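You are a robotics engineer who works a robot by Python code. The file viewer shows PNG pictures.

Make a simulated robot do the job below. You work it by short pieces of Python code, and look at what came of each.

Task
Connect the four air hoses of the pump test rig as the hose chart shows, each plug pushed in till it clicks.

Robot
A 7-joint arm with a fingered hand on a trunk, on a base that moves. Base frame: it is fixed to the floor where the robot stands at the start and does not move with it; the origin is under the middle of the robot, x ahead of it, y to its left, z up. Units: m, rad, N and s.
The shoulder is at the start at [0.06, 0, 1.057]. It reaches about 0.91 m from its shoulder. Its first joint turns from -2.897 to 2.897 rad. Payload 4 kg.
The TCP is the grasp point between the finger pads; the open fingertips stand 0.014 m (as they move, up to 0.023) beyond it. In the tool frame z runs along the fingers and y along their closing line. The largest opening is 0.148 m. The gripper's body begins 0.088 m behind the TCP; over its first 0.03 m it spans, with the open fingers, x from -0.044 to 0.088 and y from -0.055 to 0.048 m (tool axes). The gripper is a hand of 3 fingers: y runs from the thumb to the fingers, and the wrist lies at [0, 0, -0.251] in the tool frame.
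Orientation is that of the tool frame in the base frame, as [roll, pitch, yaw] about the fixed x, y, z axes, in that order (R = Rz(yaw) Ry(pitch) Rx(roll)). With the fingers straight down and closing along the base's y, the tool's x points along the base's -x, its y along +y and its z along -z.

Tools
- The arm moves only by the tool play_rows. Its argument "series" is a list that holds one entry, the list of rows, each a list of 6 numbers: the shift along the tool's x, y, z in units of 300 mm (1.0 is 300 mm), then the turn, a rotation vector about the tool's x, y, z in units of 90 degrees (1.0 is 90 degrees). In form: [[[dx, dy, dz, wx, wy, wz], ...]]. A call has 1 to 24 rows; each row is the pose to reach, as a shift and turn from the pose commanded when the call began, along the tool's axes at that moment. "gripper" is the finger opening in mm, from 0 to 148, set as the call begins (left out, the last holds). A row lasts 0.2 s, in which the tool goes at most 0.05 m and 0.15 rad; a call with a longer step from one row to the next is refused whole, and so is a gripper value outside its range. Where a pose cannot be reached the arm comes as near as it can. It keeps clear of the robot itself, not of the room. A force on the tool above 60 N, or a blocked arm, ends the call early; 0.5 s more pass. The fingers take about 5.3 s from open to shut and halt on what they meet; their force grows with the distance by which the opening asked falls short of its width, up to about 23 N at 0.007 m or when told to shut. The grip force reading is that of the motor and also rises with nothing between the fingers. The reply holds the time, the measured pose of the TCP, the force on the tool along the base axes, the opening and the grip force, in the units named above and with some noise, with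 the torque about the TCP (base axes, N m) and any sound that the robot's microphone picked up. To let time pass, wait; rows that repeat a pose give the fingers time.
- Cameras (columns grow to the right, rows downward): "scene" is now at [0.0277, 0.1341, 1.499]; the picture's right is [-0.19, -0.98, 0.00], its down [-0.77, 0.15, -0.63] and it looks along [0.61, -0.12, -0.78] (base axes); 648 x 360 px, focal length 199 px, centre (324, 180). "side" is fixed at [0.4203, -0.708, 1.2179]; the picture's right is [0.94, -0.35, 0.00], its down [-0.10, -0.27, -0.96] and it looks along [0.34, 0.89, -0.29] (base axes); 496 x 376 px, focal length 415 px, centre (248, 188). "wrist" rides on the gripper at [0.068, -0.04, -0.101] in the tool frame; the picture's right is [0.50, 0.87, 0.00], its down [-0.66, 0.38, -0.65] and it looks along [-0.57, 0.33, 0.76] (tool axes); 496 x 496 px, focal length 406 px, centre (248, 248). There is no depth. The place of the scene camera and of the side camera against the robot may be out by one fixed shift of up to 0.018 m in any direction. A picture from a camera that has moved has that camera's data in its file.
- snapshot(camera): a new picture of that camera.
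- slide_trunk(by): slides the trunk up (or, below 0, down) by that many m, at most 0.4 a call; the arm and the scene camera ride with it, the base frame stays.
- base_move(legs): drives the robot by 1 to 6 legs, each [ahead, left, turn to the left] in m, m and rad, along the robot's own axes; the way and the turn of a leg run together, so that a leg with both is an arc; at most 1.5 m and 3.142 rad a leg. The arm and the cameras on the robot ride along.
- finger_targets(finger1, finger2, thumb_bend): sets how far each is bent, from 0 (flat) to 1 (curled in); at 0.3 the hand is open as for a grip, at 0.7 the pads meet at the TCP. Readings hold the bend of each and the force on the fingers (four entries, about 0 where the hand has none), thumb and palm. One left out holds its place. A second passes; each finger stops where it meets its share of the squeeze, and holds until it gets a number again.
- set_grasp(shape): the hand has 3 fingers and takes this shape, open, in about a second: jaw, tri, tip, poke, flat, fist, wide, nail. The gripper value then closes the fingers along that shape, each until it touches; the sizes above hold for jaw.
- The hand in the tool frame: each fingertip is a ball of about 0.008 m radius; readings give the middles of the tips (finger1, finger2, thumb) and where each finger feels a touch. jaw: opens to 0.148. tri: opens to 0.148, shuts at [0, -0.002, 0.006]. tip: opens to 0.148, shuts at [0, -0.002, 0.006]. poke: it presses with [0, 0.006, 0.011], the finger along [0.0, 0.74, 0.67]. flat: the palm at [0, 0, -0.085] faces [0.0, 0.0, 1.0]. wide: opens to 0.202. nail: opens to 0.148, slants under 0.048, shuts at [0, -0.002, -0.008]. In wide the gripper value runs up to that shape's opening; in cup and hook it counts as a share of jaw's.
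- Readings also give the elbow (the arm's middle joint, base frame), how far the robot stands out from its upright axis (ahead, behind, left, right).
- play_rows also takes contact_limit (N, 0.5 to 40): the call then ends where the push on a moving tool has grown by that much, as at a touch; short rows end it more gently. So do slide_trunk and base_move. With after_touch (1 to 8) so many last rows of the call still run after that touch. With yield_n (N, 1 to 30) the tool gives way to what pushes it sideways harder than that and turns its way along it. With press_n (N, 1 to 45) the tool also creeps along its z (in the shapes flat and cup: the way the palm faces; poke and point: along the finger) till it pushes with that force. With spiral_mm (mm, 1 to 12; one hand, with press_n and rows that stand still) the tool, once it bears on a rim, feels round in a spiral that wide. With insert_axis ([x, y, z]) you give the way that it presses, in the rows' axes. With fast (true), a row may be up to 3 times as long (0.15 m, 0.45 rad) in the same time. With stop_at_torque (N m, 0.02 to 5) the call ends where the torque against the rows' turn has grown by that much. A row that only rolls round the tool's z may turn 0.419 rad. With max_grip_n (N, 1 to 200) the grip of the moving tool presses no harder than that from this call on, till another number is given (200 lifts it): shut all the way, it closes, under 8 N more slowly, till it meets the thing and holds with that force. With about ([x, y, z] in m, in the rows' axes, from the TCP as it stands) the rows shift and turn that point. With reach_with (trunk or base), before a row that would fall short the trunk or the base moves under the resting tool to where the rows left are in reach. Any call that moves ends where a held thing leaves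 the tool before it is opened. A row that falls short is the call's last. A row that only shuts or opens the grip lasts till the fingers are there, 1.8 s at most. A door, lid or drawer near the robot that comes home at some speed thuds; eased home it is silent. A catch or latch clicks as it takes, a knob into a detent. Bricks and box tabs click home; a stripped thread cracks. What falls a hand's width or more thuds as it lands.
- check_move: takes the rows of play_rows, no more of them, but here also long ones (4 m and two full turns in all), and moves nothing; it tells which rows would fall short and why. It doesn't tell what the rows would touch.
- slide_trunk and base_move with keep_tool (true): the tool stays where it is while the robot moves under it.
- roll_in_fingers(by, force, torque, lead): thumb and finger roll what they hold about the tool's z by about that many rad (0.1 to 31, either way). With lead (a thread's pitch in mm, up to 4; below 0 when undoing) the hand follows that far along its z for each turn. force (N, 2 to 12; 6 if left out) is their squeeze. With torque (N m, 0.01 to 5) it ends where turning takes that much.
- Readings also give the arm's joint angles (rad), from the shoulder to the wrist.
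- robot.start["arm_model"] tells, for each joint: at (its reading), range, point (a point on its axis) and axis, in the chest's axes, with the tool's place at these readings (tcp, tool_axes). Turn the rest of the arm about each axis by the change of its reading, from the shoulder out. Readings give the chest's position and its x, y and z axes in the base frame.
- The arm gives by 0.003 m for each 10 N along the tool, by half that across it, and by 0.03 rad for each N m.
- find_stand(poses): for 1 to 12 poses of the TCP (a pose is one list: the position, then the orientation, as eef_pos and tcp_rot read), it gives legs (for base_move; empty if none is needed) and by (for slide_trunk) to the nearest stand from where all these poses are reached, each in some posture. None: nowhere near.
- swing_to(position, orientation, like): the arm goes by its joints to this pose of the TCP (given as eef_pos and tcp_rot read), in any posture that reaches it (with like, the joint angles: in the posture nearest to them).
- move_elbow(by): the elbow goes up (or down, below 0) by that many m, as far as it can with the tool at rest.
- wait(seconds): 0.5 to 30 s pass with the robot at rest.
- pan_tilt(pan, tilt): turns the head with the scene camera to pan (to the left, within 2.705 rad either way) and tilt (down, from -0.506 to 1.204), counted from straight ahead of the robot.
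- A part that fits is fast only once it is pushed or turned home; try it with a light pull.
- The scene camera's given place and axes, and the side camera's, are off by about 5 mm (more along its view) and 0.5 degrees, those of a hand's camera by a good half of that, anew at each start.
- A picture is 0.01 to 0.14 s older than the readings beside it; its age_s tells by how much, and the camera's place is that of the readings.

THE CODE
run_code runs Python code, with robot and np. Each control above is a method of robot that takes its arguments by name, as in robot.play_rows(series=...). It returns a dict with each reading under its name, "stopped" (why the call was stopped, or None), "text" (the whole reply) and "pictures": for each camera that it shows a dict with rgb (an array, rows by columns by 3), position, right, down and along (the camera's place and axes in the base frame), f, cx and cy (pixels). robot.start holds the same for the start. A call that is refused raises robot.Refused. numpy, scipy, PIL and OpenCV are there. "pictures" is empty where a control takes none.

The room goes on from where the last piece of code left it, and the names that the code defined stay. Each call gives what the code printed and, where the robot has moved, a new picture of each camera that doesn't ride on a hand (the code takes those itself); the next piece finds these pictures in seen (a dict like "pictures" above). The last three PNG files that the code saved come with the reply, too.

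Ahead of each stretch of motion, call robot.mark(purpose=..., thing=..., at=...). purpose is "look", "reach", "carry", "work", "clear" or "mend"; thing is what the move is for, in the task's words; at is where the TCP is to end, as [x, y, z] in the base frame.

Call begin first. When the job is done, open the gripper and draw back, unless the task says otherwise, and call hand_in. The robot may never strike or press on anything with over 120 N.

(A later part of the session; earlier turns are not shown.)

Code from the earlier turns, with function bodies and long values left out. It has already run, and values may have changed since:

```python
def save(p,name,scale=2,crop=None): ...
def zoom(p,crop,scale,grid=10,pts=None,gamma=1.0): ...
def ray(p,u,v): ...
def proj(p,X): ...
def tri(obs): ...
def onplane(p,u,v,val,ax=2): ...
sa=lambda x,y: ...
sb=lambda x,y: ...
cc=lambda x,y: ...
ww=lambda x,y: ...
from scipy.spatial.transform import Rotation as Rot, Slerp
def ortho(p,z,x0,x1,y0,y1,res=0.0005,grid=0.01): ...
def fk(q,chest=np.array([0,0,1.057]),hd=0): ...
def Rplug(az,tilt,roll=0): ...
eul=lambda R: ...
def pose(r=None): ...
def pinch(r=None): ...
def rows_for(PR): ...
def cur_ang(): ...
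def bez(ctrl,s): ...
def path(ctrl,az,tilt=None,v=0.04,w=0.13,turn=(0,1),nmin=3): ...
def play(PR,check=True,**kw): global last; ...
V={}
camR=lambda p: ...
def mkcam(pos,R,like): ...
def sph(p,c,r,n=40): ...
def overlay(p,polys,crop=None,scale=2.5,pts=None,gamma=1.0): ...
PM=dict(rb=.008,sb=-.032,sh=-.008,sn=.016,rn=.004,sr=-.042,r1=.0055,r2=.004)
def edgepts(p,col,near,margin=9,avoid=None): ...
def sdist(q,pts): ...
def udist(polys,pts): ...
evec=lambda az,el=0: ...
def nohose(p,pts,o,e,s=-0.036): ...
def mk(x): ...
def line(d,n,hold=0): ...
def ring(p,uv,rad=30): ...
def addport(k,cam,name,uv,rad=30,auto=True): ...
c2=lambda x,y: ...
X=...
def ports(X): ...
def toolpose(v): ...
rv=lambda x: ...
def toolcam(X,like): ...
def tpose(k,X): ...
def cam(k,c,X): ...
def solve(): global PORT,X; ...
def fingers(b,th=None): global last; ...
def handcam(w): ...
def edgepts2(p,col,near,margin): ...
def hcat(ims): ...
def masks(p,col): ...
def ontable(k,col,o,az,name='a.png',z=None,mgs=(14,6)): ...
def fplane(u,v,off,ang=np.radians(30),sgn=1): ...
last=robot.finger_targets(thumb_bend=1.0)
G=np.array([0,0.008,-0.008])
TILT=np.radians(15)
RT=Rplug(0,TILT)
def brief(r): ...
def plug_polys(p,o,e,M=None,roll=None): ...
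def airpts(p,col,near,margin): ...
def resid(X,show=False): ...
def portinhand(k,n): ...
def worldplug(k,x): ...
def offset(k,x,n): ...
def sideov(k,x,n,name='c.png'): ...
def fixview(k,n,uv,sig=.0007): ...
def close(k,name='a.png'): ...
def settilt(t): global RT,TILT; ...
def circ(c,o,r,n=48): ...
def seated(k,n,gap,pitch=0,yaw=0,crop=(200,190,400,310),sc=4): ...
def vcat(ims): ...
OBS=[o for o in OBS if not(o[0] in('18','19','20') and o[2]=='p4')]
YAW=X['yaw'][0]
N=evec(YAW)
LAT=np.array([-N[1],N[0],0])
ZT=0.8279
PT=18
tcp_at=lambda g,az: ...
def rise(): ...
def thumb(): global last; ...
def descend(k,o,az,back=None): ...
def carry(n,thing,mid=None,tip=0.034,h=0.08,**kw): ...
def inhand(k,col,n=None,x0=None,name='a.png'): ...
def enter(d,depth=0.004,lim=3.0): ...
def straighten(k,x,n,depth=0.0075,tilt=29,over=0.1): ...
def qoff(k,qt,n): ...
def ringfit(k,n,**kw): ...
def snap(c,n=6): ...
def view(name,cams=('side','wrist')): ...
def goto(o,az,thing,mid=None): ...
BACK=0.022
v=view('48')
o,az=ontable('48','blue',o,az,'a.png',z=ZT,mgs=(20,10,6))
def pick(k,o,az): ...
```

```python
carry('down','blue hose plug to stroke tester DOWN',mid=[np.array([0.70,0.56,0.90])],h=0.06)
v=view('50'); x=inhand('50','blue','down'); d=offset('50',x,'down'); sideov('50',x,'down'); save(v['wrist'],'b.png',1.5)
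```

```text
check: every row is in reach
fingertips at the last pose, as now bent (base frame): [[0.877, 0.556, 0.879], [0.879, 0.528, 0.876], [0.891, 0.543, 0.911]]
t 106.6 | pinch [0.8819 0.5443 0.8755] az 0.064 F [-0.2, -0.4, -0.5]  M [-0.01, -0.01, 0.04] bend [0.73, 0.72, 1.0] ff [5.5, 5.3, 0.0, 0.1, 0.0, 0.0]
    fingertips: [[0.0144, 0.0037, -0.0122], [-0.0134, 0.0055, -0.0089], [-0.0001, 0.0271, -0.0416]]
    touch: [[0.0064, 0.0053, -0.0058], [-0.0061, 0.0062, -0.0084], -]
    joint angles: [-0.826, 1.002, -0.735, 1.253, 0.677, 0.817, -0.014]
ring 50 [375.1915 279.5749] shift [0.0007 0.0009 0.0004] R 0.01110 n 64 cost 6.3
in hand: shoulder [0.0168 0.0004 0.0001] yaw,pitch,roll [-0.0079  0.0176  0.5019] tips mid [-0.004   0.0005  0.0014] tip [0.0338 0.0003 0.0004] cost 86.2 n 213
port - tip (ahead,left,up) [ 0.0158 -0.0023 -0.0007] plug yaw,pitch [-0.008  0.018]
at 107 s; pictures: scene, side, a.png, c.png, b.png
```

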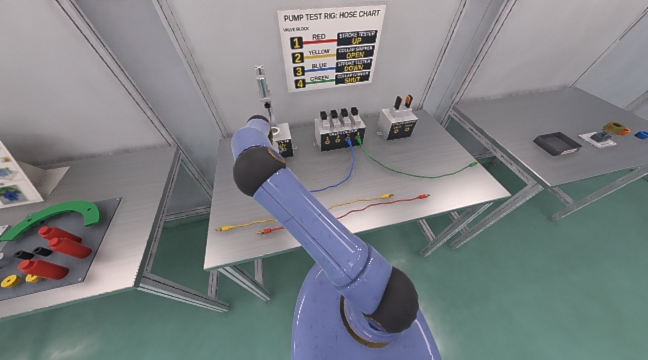

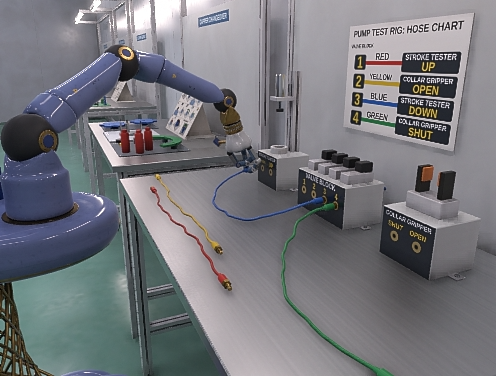

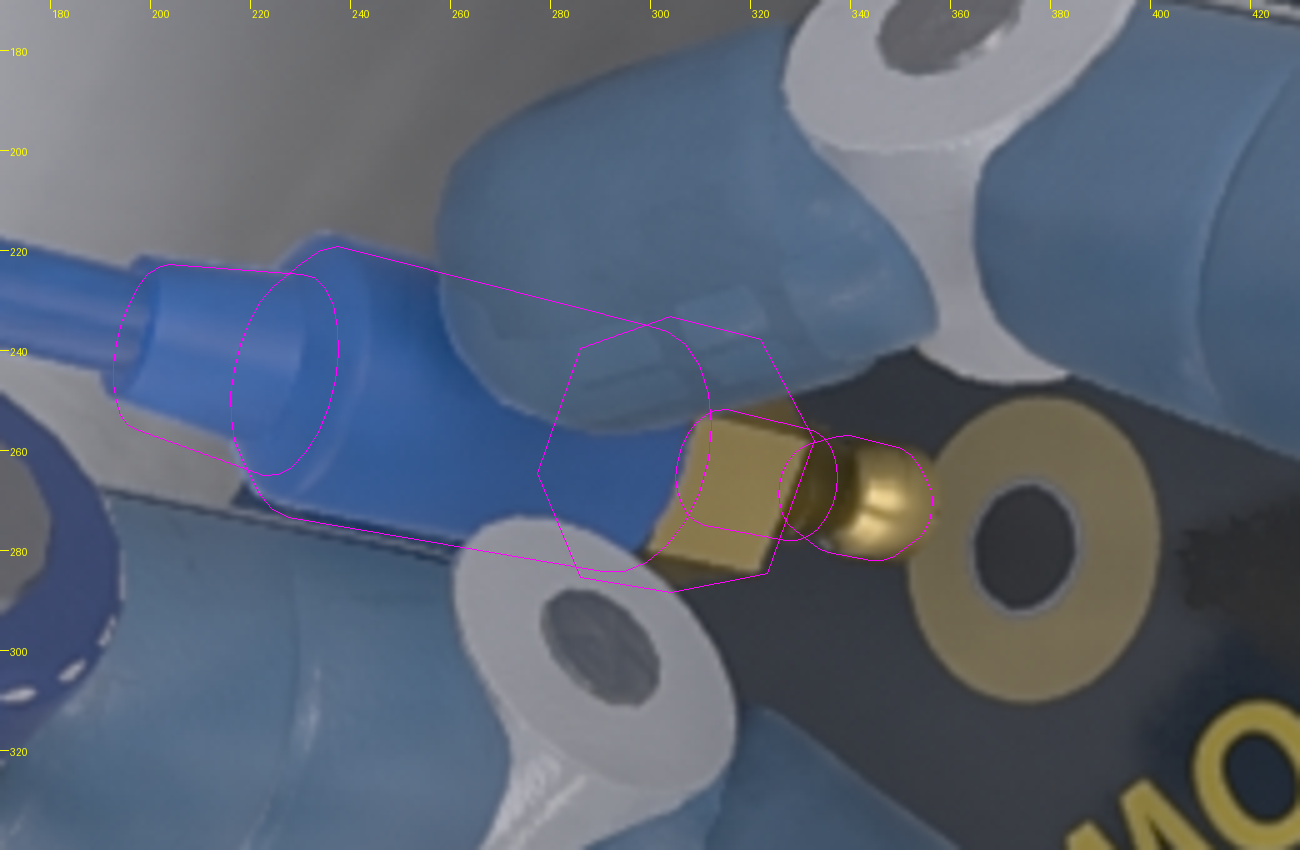

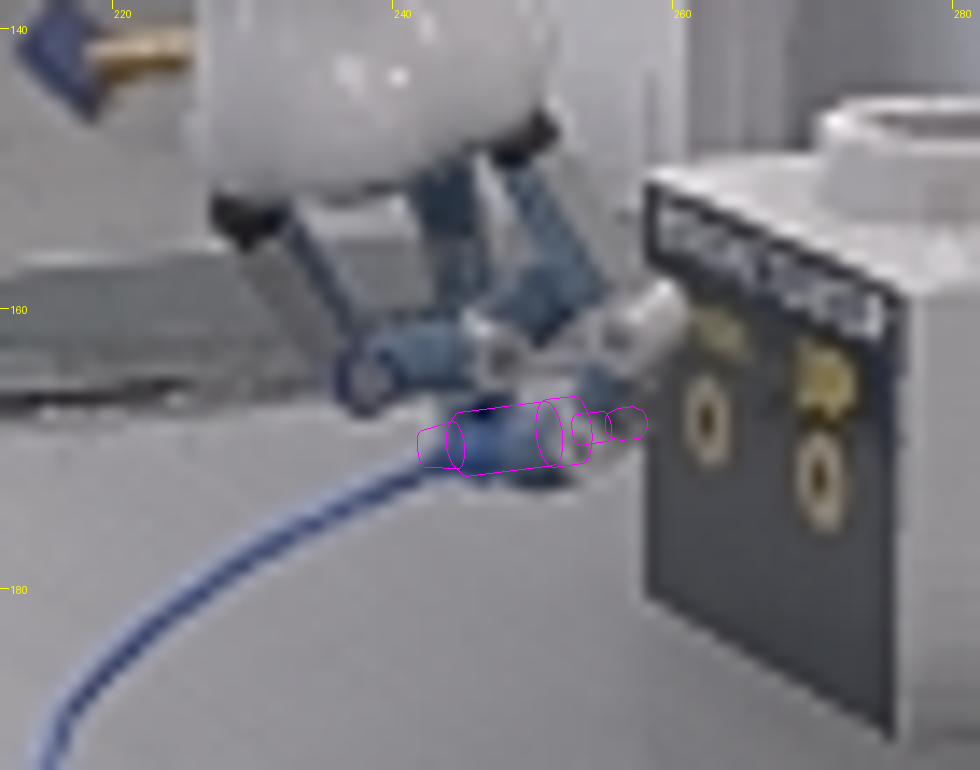

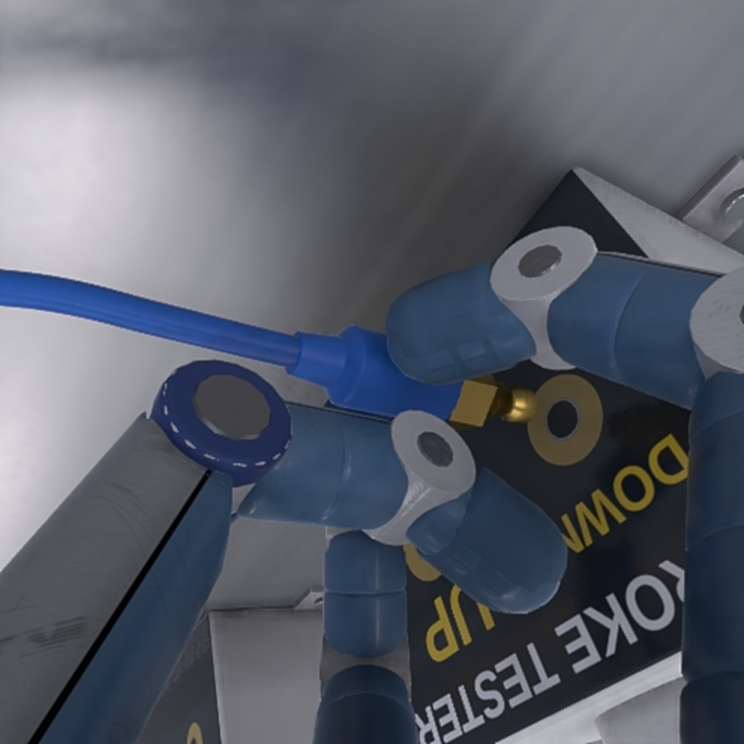

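```python
OBS.append(('50','wrist','down',ringfit('50','down'))); OBS.append(('35','wrist','p3',np.array([382.67,277.99])))
robot.mark(purpose='work',thing='blue hose plug into stroke tester DOWN',at=tcp_at(PORT['down']-N*0.021,YAW))
enter(d-0.0005*LAT+[0,0,-0.001],0.0045)
close('51'); ringfit('51','down'); d=offset('51',x,'down')
```

```text
ring 50 [375.1915 279.5749] shift [0.0007 0.0009 0.0004] R 0.01110 n 64 cost 6.3
t 108.1 | pinch [0.901  0.5428 0.873 ] az 0.064 F [0.6, 0.2, -1.0]  M [-0.01, 0.0, 0.01] bend [0.73, 0.72, 1.0] ff [5.4, 5.4, 0.0, 0.1, 0.1, 0.0]
    fingertips: [[0.0144, 0.0037, -0.0122], [-0.0134, 0.0055, -0.0089], [-0.0001, 0.0271, -0.0416]]
    touch: [[0.0067, 0.0053, -0.0061], [-0.007, 0.0056, -0.0079], -]
    joint angles: [-0.773, 1.051, -0.728, 1.145, 0.672, 0.862, 0.002]
ring 51 [345.3304 270.1513] shift [0.0013 0.0012 0.001 ] R 0.01110 n 40 cost 9.8
port - tip (ahead,left,up) [-0.0033  0.0006  0.0005] plug yaw,pitch [-0.008  0.017]
at 108 s; pictures: scene, side, a.png
```

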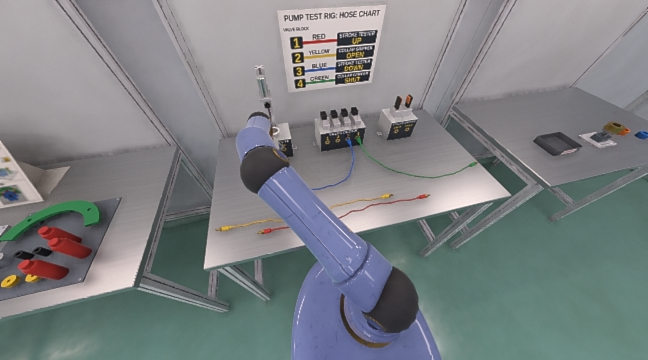

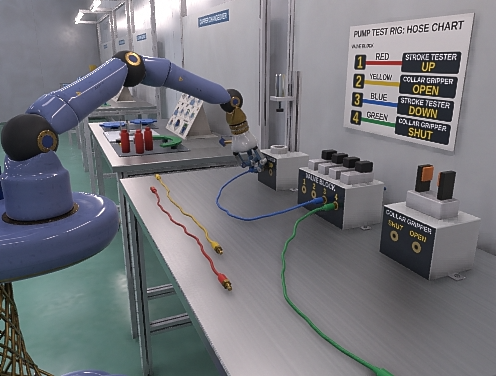

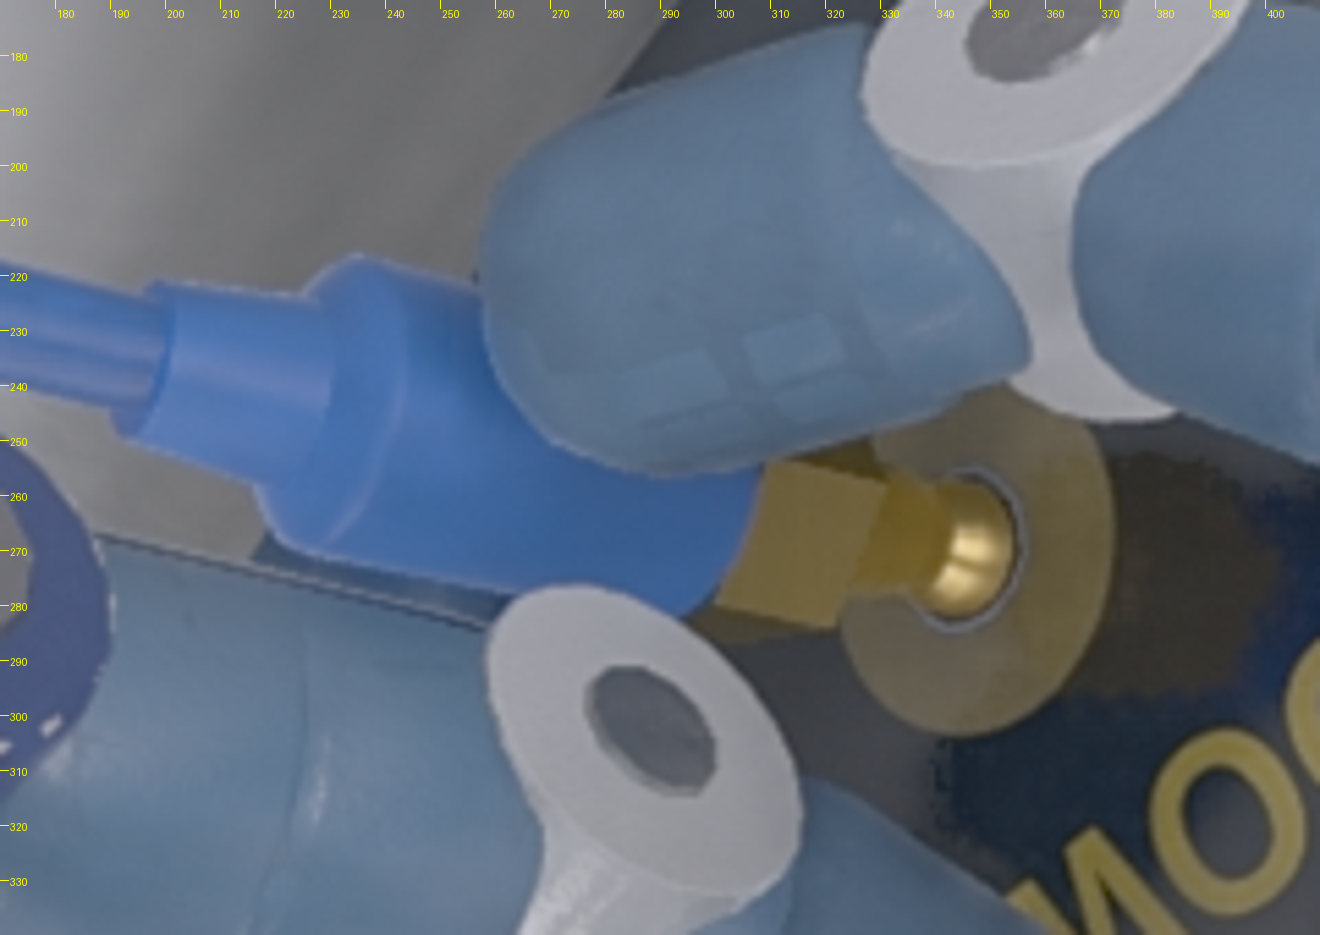

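```python
OBS.append(('51','wrist','down',ringfit('51','down'))); solve(); YAW=X['yaw'][0]; N=evec(YAW); LAT=np.array([-N[1],N[0],0]); ringfit('51','down')
def seal(k,x,n,depth=0.007,tilt=29,over=0.1,push=0.010):
    mid=((np.array(V[k]['r']['fingertips'])[:2]-G)@RT.T).mean(0); e=evec(x[3],x[4]); s=(mid[0]-x[0])/e[0]; q=x[:3]+e*s; L=PM['sn']-s
    qt=RT.T@q+G; p,R=tpose(k,X); q0=p+R@qt; dq=PORT[n]-N*(L-depth)-q0; dq=dq+over*LAT*(dq@LAT); print('L %.4f move'%L,[round(float(z),4) for z in (dq@N,dq@LAT,dq[2])])
    p,R0=pose(); c=p+R0@qt; w=Rot.from_matrix(Rplug(YAW,np.radians(tilt))@R.T).as_rotvec(); PR=[]
    for u,a in ((0.15,0),(0.4,0),(0.65,0),(0.87,0),(1,.1),(1,.3),(1,.55),(1,.8),(1,1),(1,1)):
        Q=rv(w*u)@R0; PR.append((c+dq*u+N*push*a-Q@qt,Q))
    play(PR,check=False,contact_limit=10); settilt(tilt); return qt,L
qt,L=seal('51',x,'down')
view('52'); ringfit('52','down'); qoff('52',qt,'down'); seated('52','down',0.008,crop=(170,190,400,310),sc=5).save('b.png')
```

```text
ring 51 [345.3304 270.1513] shift [0.0013 0.0012 0.001 ] R 0.01110 n 40 cost 9.8
0 scene redLk [-0.7525  0.2659]
0 scene redRk [ 0.8566 -0.4341]
0 side gb [0.377  1.2776]
hand 1 0 [ 0.5499 -0.8494]
hand 1 1 [-0.2138 -0.7301]
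cost 42.157042220374635
wrist [ 0.0005 -0.0002  0.0053  0.0002  0.0003 -0.0044] +- [0.0002 0.0006 0.0008 0.0014 0.0014 0.0014]
side [-0.01   -0.001  -0.0052  0.0005 -0.0005 -0.004 ] +- [0.0025 0.0015 0.0019 0.0015 0.0023 0.0015]
scene [ 0.0001  0.0018 -0.0076 -0.0063  0.0019 -0.0072] +- [0.0032 0.0037 0.0017 0.0038 0.0028 0.0014]
yaw [0.0665] +- [0.003]
zp [0.8747] +- [0.0007]
zt [0.8284] +- [0.0006]
vb [0.9533 0.206 ] +- [0.0006 0.0005]
st [0.9331 0.5158] +- [0.0006 0.0006]
cg [ 0.9737 -0.1026] +- [0.0007 0.001 ]
sp [0.05   0.0601] +- [0.0002 0.0002]
gp [0.8014 0.3669 1.4477] +- [0.0007 0.0005 0.0047]
pm [ 0.0076 -0.0294  0.0167] +- [0.0001 0.0004 0.0003]
fs [0.0005] +- [0.001]
ring 51 [345.3444 270.1671] shift [0.0004 0.0004 0.0008] R 0.01110 n 40 cost 7.6
L 0.0378 move [0.0035, 0.0006, 0.0011]
t 110.4 | pinch [0.9137 0.5437 0.8755] az 0.067 F [-4.5, -1.4, -0.9]  M [0.02, 0.0, 0.0] bend [0.74, 0.72, 1.0] ff [6.0, 6.3, 0.1, 0.1, 0.1, 0.0]
    fingertips: [[0.0143, 0.0032, -0.0126], [-0.0146, 0.0046, -0.0085], [-0.0001, 0.0271, -0.0416]]
    touch: [[0.0071, 0.003, -0.006], [-0.0083, 0.0033, -0.0082], -]
    joint angles: [-0.834, 0.998, -0.712, 1.325, 0.712, 0.555, -0.058]
ring 52 [307.0222 251.994 ] shift [-0.0001 -0.      0.    ] R 0.01110 n 20 cost 2.0
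port - pinch point [ 0.0212 -0.0001 -0.0006]
at 110 s; pictures: scene, side, b.png
```

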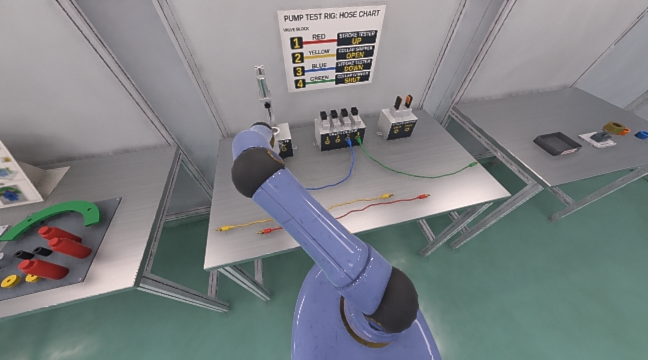

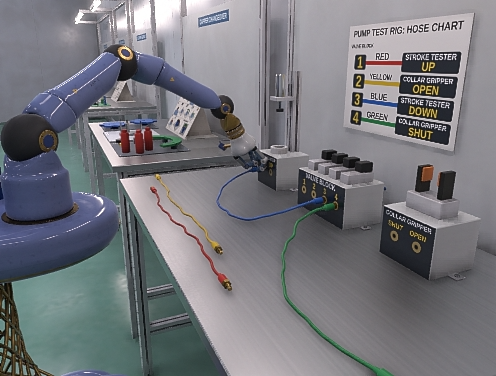

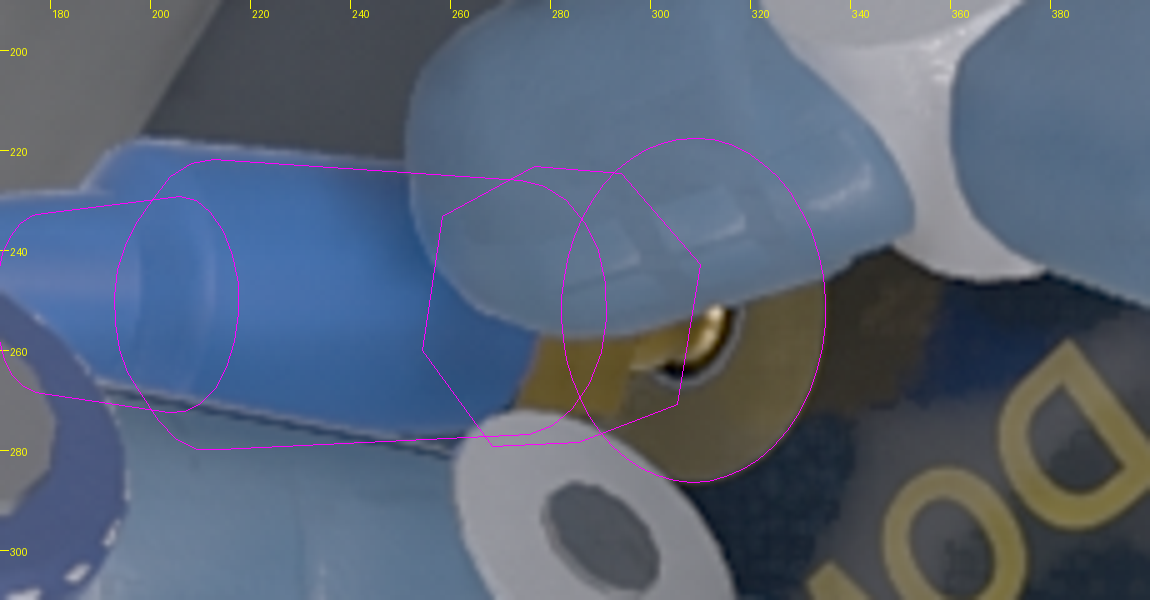

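```python
play(line(-N*0.008,3,0),check=False,max_grip_n=1)
view('53'); ringfit('53','down'); qoff('53',qt,'down')
vcat([seated('52','down',0.0125,crop=(170,190,400,310),sc=5),seated('53','down',0.0125,crop=(170,190,400,310),sc=5)]).save('b.png')
```

```text
t 111.5 | pinch [0.9061 0.5413 0.8757] az 0.067 F [0.9, 0.7, -0.7]  M [-0.01, 0.01, 0.0] bend [0.73, 0.72, 1.0] ff [2.5, 2.1, 0.0, 0.0, 0.0, 0.0]
    fingertips: [[0.0135, 0.0036, -0.0122], [-0.0139, 0.0052, -0.0091], [-0.0001, 0.0271, -0.0416]]
    touch: [[0.0068, 0.0053, -0.0051], [-0.0076, 0.0047, -0.0078], -]
    joint angles: [-0.846, 0.977, -0.707, 1.367, 0.712, 0.534, -0.068]
ring 53 [324.6504 251.9671] shift [ 0.0004  0.0016 -0.0001] R 0.01110 n 33 cost 5.4
port - pinch point [0.0283 0.0011 0.0003]
at 111 s; pictures: scene, side, b.png
```

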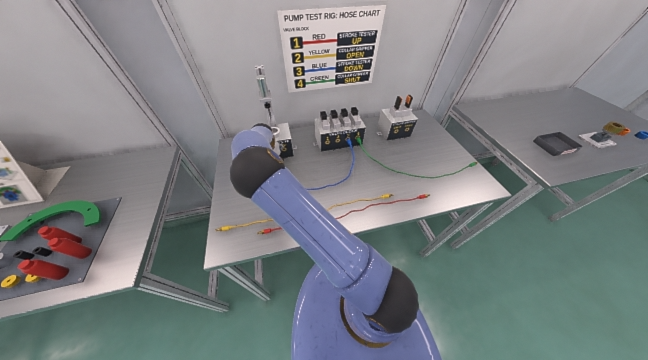

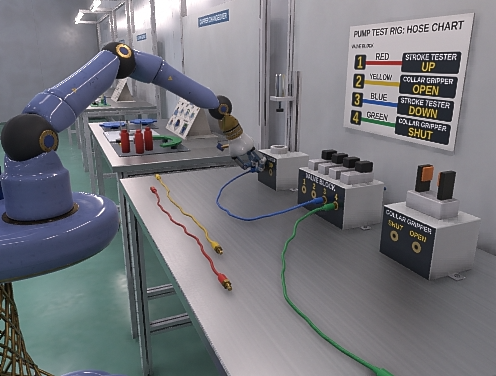

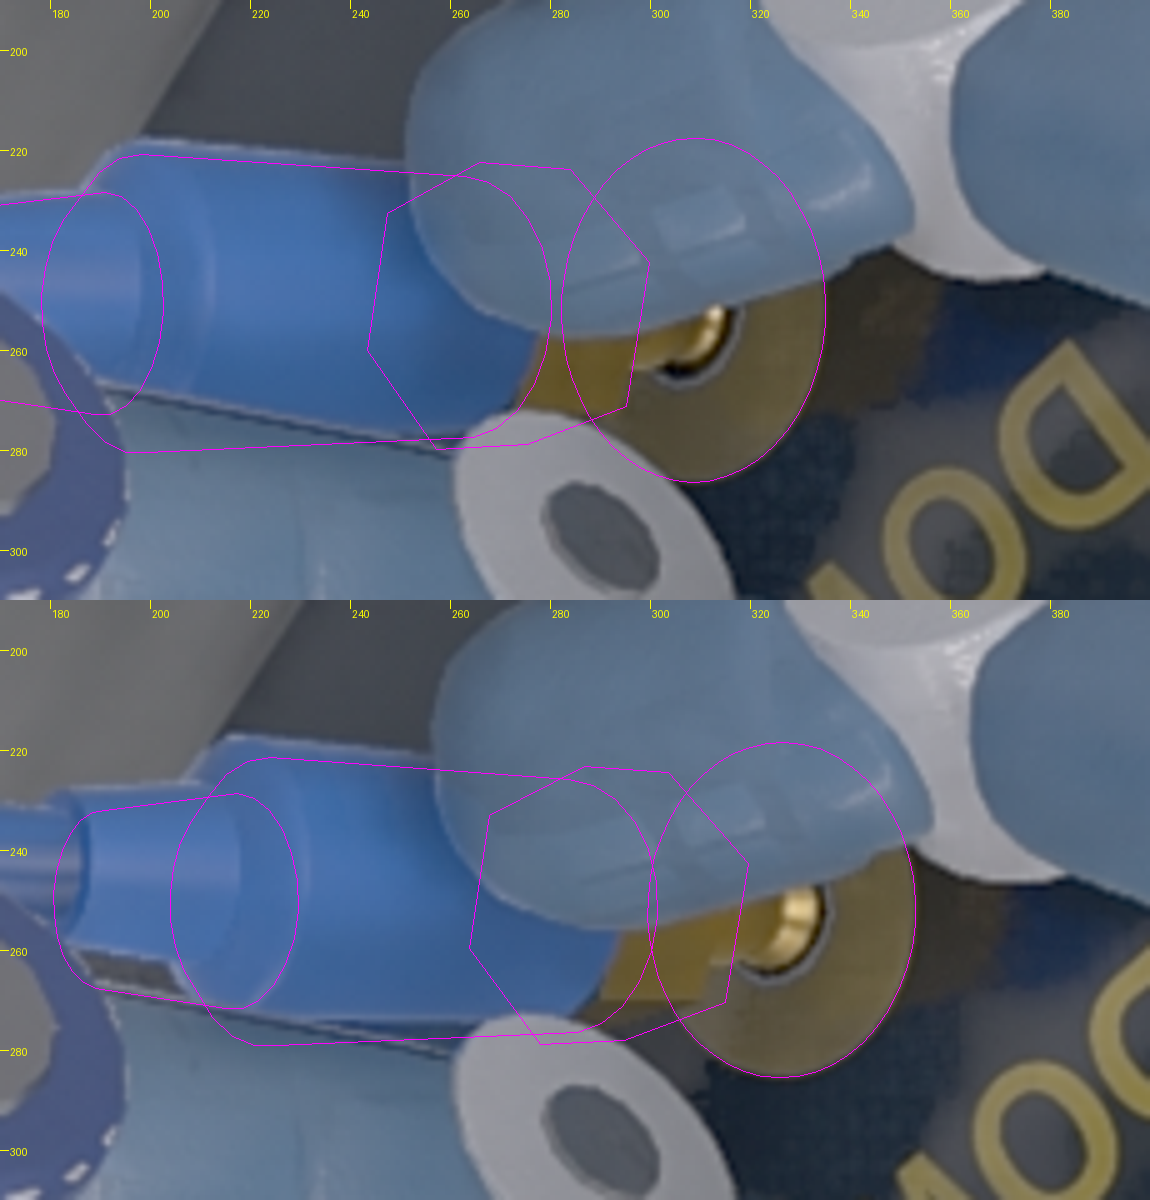

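```python
play(line(N*0.002+0.0007*LAT+[0,0,0.0005],1),check=False,max_grip_n=200)
fingers(1.0)
play(line(N*0.012,5,1),check=False,contact_limit=10)
view('54'); ringfit('54','down'); qoff('54',qt,'down'); seated('54','down',0.008,crop=(170,190,400,310),sc=5).save('b.png')
```

```text
t 112.2 | pinch [0.9094 0.5434 0.8749] az 0.067 F [-1.1, -0.3, -0.7]  M [-0.02, -0.01, 0.05] bend [0.73, 0.72, 1.0] ff [2.5, 2.6, 0.1, 0.0, 0.0, 0.1]
    fingertips: [[0.0135, 0.0036, -0.0122], [-0.014, 0.0055, -0.0091], [0.0001, 0.0285, -0.0401]]
    touch: [[0.0066, 0.004, -0.0057], [-0.0081, 0.005, -0.0073], -]
    joint angles: [-0.845, 0.983, -0.709, 1.354, 0.71, 0.543, -0.061]
t 113.1 | pinch [0.9073 0.5432 0.878 ] az 0.067 F [-2.7, -0.2, 0.5] [-2.4, -0.35, 0.27] M [-0.01, -0.04, 0.01] bend [0.72, 0.71, 1.0] ff [6.6, 6.6, 0.1, 0.0, 0.0, 0.1]
    fingertips: [[0.0141, 0.0034, -0.0082], [-0.0124, 0.004, -0.0055], [0.0001, 0.0285, -0.0401]]
    touch: [[0.0069, 0.0034, -0.0022], [-0.0072, 0.004, -0.0039], -]
    joint angles: [-0.846, 0.979, -0.709, 1.358, 0.71, 0.541, -0.063]
grip 6.5 0.0278
t 114.7 | pinch [0.9203 0.5449 0.8761] az 0.067 F [-7.2, -0.7, 0.7]  M [0.0, -0.02, 0.02] bend [0.73, 0.72, 1.0] ff [7.7, 7.7, 0.0, 0.0, 0.0, 0.1]
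    fingertips: [[0.0131, 0.0007, -0.0091], [-0.0129, 0.0012, -0.0052], [0.0001, 0.0285, -0.0401]]
    touch: [[0.006, 0.0018, -0.0027], [-0.0078, 0.0009, -0.0047], -]
    joint angles: [-0.822, 1.009, -0.71, 1.295, 0.705, 0.571, -0.049]
ring 54 [295.7853 251.0709] shift [-0.0003 -0.0006 -0.0001] R 0.01110 n 18 cost 1.2
port - pinch point [ 0.016  -0.     -0.0009]
at 115 s; pictures: scene, side, b.png
```

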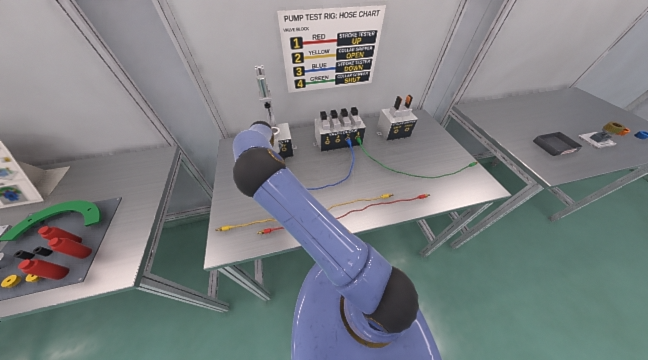

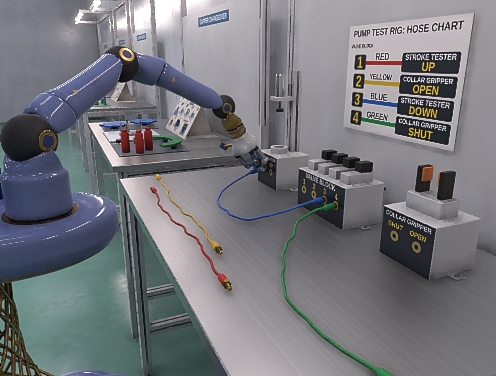

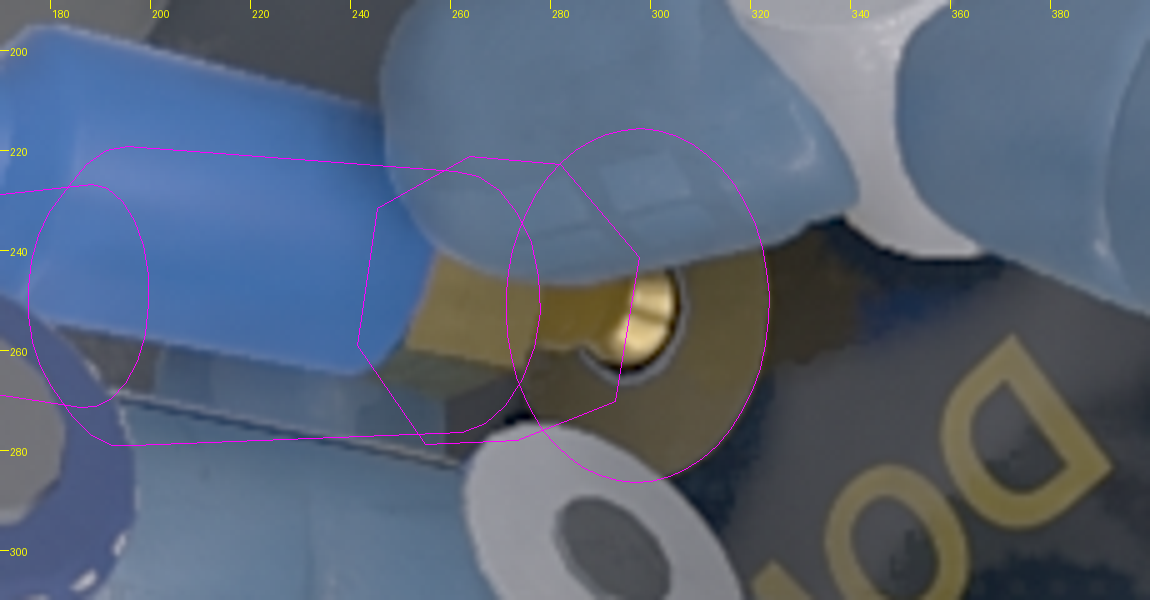

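```python
robot.mark(purpose='mend',thing='blue hose plug in stroke tester DOWN',at=last['eef_pos'])
tq=lambda r=None:np.mean([t for t in (r or last)['touch'][:2]],0)
d=qoff('54',tq(),'down')
play(line(-N*0.001+[0,0,0.0045],3,1),check=False)
view('55'); ringfit('55','down'); qoff('55',tq(),'down'); seated('55','down',0.0125,crop=(170,190,400,310),sc=5).save('b.png'); sideov('55',None,'down')
```

```text
port - pinch point [0.0158 0.0014 0.0051]
t 115.6 | pinch [0.9191 0.5441 0.8796] az 0.069 F [-2.8, -0.8, -2.5]  M [0.0, 0.0, -0.01] bend [0.73, 0.72, 1.0] ff [6.2, 6.0, 0.0, 0.1, 0.1, 0.1]
    fingertips: [[0.0139, 0.0013, -0.0073], [-0.0131, 0.0018, -0.006], [0.0001, 0.0285, -0.0401]]
    touch: [[0.0065, 0.0021, -0.0018], [-0.0084, 0.001, -0.0051], -]
    joint angles: [-0.826, 1.004, -0.714, 1.295, 0.7, 0.578, -0.045]
ring 55 [289.6977 242.381 ] shift [-0.0001  0.0003  0.0005] R 0.01110 n 19 cost 4.8
port - pinch point [0.0157 0.0012 0.0012]
at 116 s; pictures: scene, side, b.png, c.png
```

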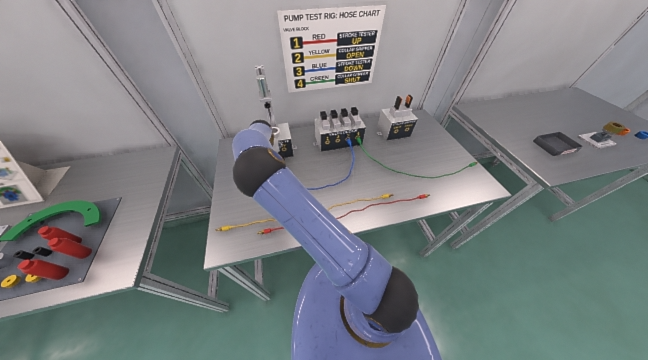

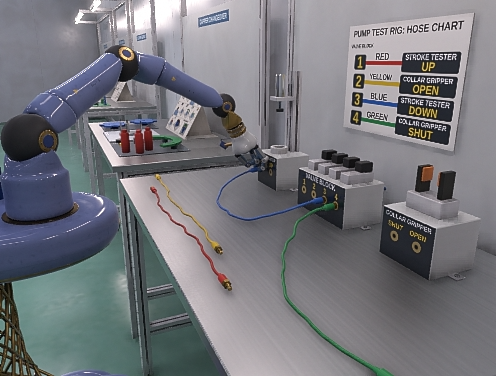

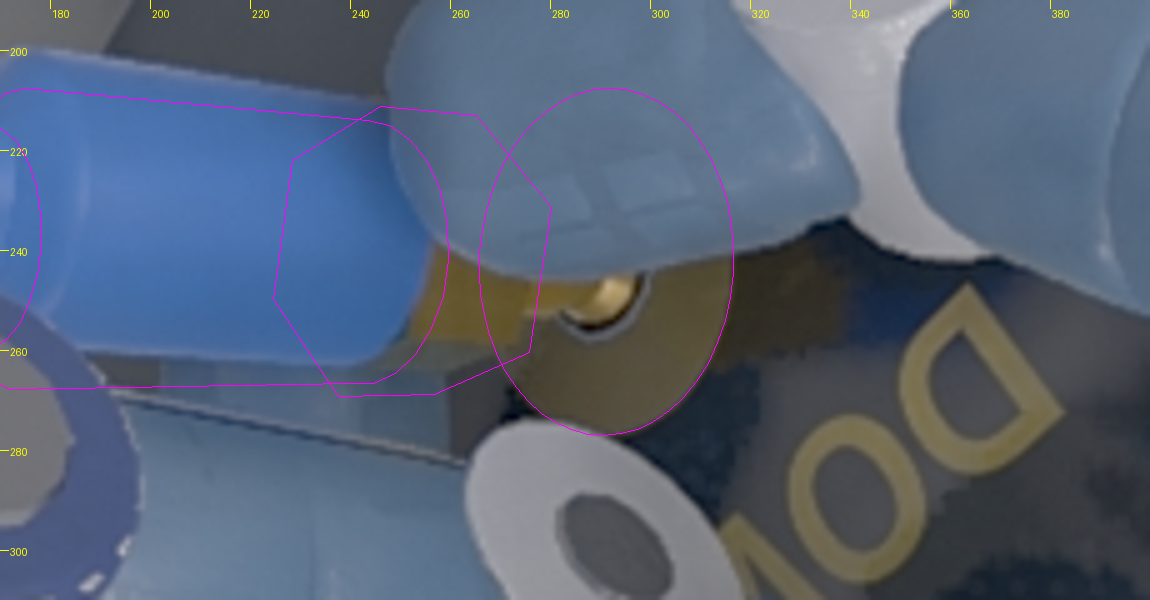

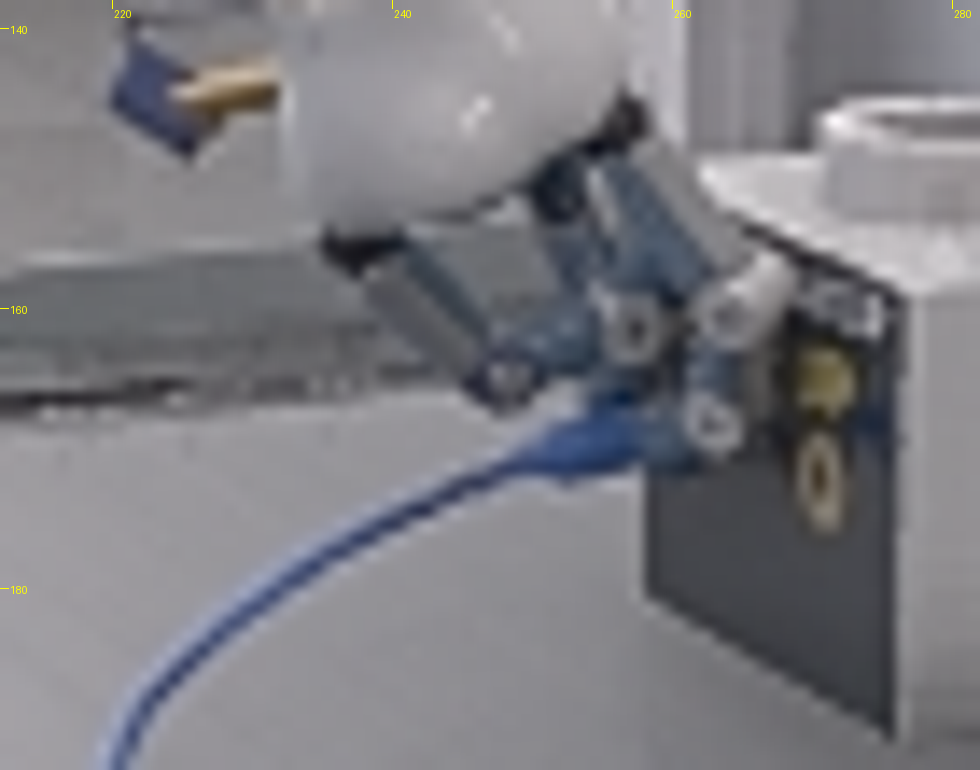

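```python
import inspect
view('56',('side','scene','wrist'))
print(V['56'].keys() if isinstance(V['56'],dict) else type(V['56']))
```

```text
save (p, name, scale=2, crop=None)
snap (c, n=6)
zoom (p, crop, scale, grid=10, pts=None, gamma=1.0)
ray (p, u, v)
proj (p, X)
tri (obs)
onplane (p, u, v, val, ax=2)
sa (x, y)
sb (x, y)
cc (x, y)
ww (x, y)
ortho (p, z, x0, x1, y0, y1, res=0.0005, grid=0.01)
circ (c, o, r, n=48)
fk (q, chest=array([0.   , 0.   , 1.057]), hd=0)
Rplug (az, tilt, roll=0)
eul (R)
pose (r=None)
pinch (r=None)
brief (r)
rows_for (PR)
cur_ang ()
bez (ctrl, s)
path (ctrl, az, tilt=None, v=0.04, w=0.13, turn=(0, 1), nmin=3)
play (PR, check=True, **kw)
view (name, cams=('side', 'wrist'))
least_squares (fun, x0, jac='2-point', bounds=(-inf, inf), method='trf', ftol=1e-08, xtol=1e-08, gtol=1e-08, x_scale=None, loss='linear', f_scale=1.0, diff_step=None, tr_solver=None, tr_options=None, jac_sparsity=None, max_nfev=None, verbose=0, args=(), kwargs=None, callback=None, workers=None)
camR (p)
mkcam (pos, R, like)
sph (p, c, r, n=40)
overlay (p, polys, crop=None, scale=2.5, pts=None, gamma=1.0)
plug_polys (p, o, e, M=None, roll=None)
masks (p, col)
edgepts (p, col, near, margin=9, avoid=None)
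sdist (q, pts)
udist (polys, pts)
evec (az, el=0)
nohose (p, pts, o, e, s=-0.036)
mk (x)
line (d, n, hold=0)
binary_fill_holes (input, structure=None, output=None, origin=0, *, axes=None)
label (input, structure=None, output=None)
ring (p, uv, rad=30)
addport (k, cam, name, uv, rad=30, auto=True)
c2 (x, y)
cam (k, c, X)
ports (X)
toolpose (v)
rv (x)
toolcam (X, like)
tpose (k, X)
resid (X, show=False)
solve ()
fingers (b, th=None)
handcam (w)
inhand (k, col, n=None, x0=None, name='a.png')
edgepts2 (p, col, near, margin)
hcat (ims)
ontable (k, col, o, az, name='a.png', z=None, mgs=(14, 6))
fplane (u, v, off, ang=np.float64(0.5235987755982988), sgn=1)
airpts (p, col, near, margin)
portinhand (k, n)
worldplug (k, x)
offset (k, x, n)
sideov (k, x, n, name='c.png')
fixview (k, n, uv, sig=0.0007)
close (k, name='a.png')
settilt (t)
ringfit (k, n, **kw)
seated (k, n, gap, pitch=0, yaw=0, crop=(200, 190, 400, 310), sc=4)
vcat (ims)
tcp_at (g, az)
rise ()
thumb ()
descend (k, o, az, back=None)
carry (n, thing, mid=None, tip=0.034, h=0.08, **kw)
enter (d, depth=0.004, lim=3.0)
straighten (k, x, n, depth=0.0075, tilt=29, over=0.1)
qoff (k, qt, n)
_rf (k, n, show=True, free=False)
goto (o, az, thing, mid=None)
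pick (k, o, az)
tq (r=None)
dict_keys(['side', 'scene', 'wrist', 'r'])
at 116 s; pictures: none, as the robot has not moved
```

```python
print(PM, G, RT)
print(V['56']['r']['text'])
save(V['56']['wrist'],'a.png',2); save(V['56']['side'],'b.png',2); save(V['56']['scene'],'c.png',2)
```

```text
{'rb': 0.0076, 'sb': -0.03, 'sh': -0.0075, 'sn': 0.017, 'rn': 0.0039, 'sr': -0.04, 'r1': 0.0056, 'r2': 0.0044} [ 0.     0.008 -0.008] [[ 0.      0.8746  0.4848]
 [ 1.      0.      0.    ]
 [ 0.      0.4848 -0.8746]]
time: 115.6
eef_pos: [0.916, 0.5439, 0.8687]
tcp_rot: [2.634, -0.002, 1.64]
force: [-2.8, -0.8, -2.5]
moment: [0.0, 0.0, -0.01]
grip_width: 0.0284
grip_force: 6.2
shape: fingers
bend: [0.73, 0.72, 1.0]
finger forces: [6.2, 6.0, 0.0, 0.1, 0.1, 0.1]
fingertips: [[0.0139, 0.0013, -0.0073], [-0.0131, 0.0018, -0.006], [0.0001, 0.0285, -0.0401]]
touch: [[0.0065, 0.0021, -0.0018], [-0.0084, 0.001, -0.0051], -]
joint angles: [-0.826, 1.004, -0.714, 1.295, 0.7, 0.578, -0.045]
elbow: [0.496, 0.5031, 1.2129]
joints allow a turn about the tool's z of: [3.316, -4.014]
trunk travel left (down, up): [-0.491, 0.099]
robot x, y, heading: [0.2164, 0.2954, 0.012]
stands out: [0.72, 0.339, 0.332, 0.305]
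chest position: [0.2176, 0.2956, 1.056]
chest axes: [[1.0, 0.0075, 0.0], [-0.0075, 1.0, -0.0002], [0.0, 0.0002, 1.0]]
head pan, tilt: [-0.192, 0.895]
at 116 s; pictures: a.png, b.png, c.png
```

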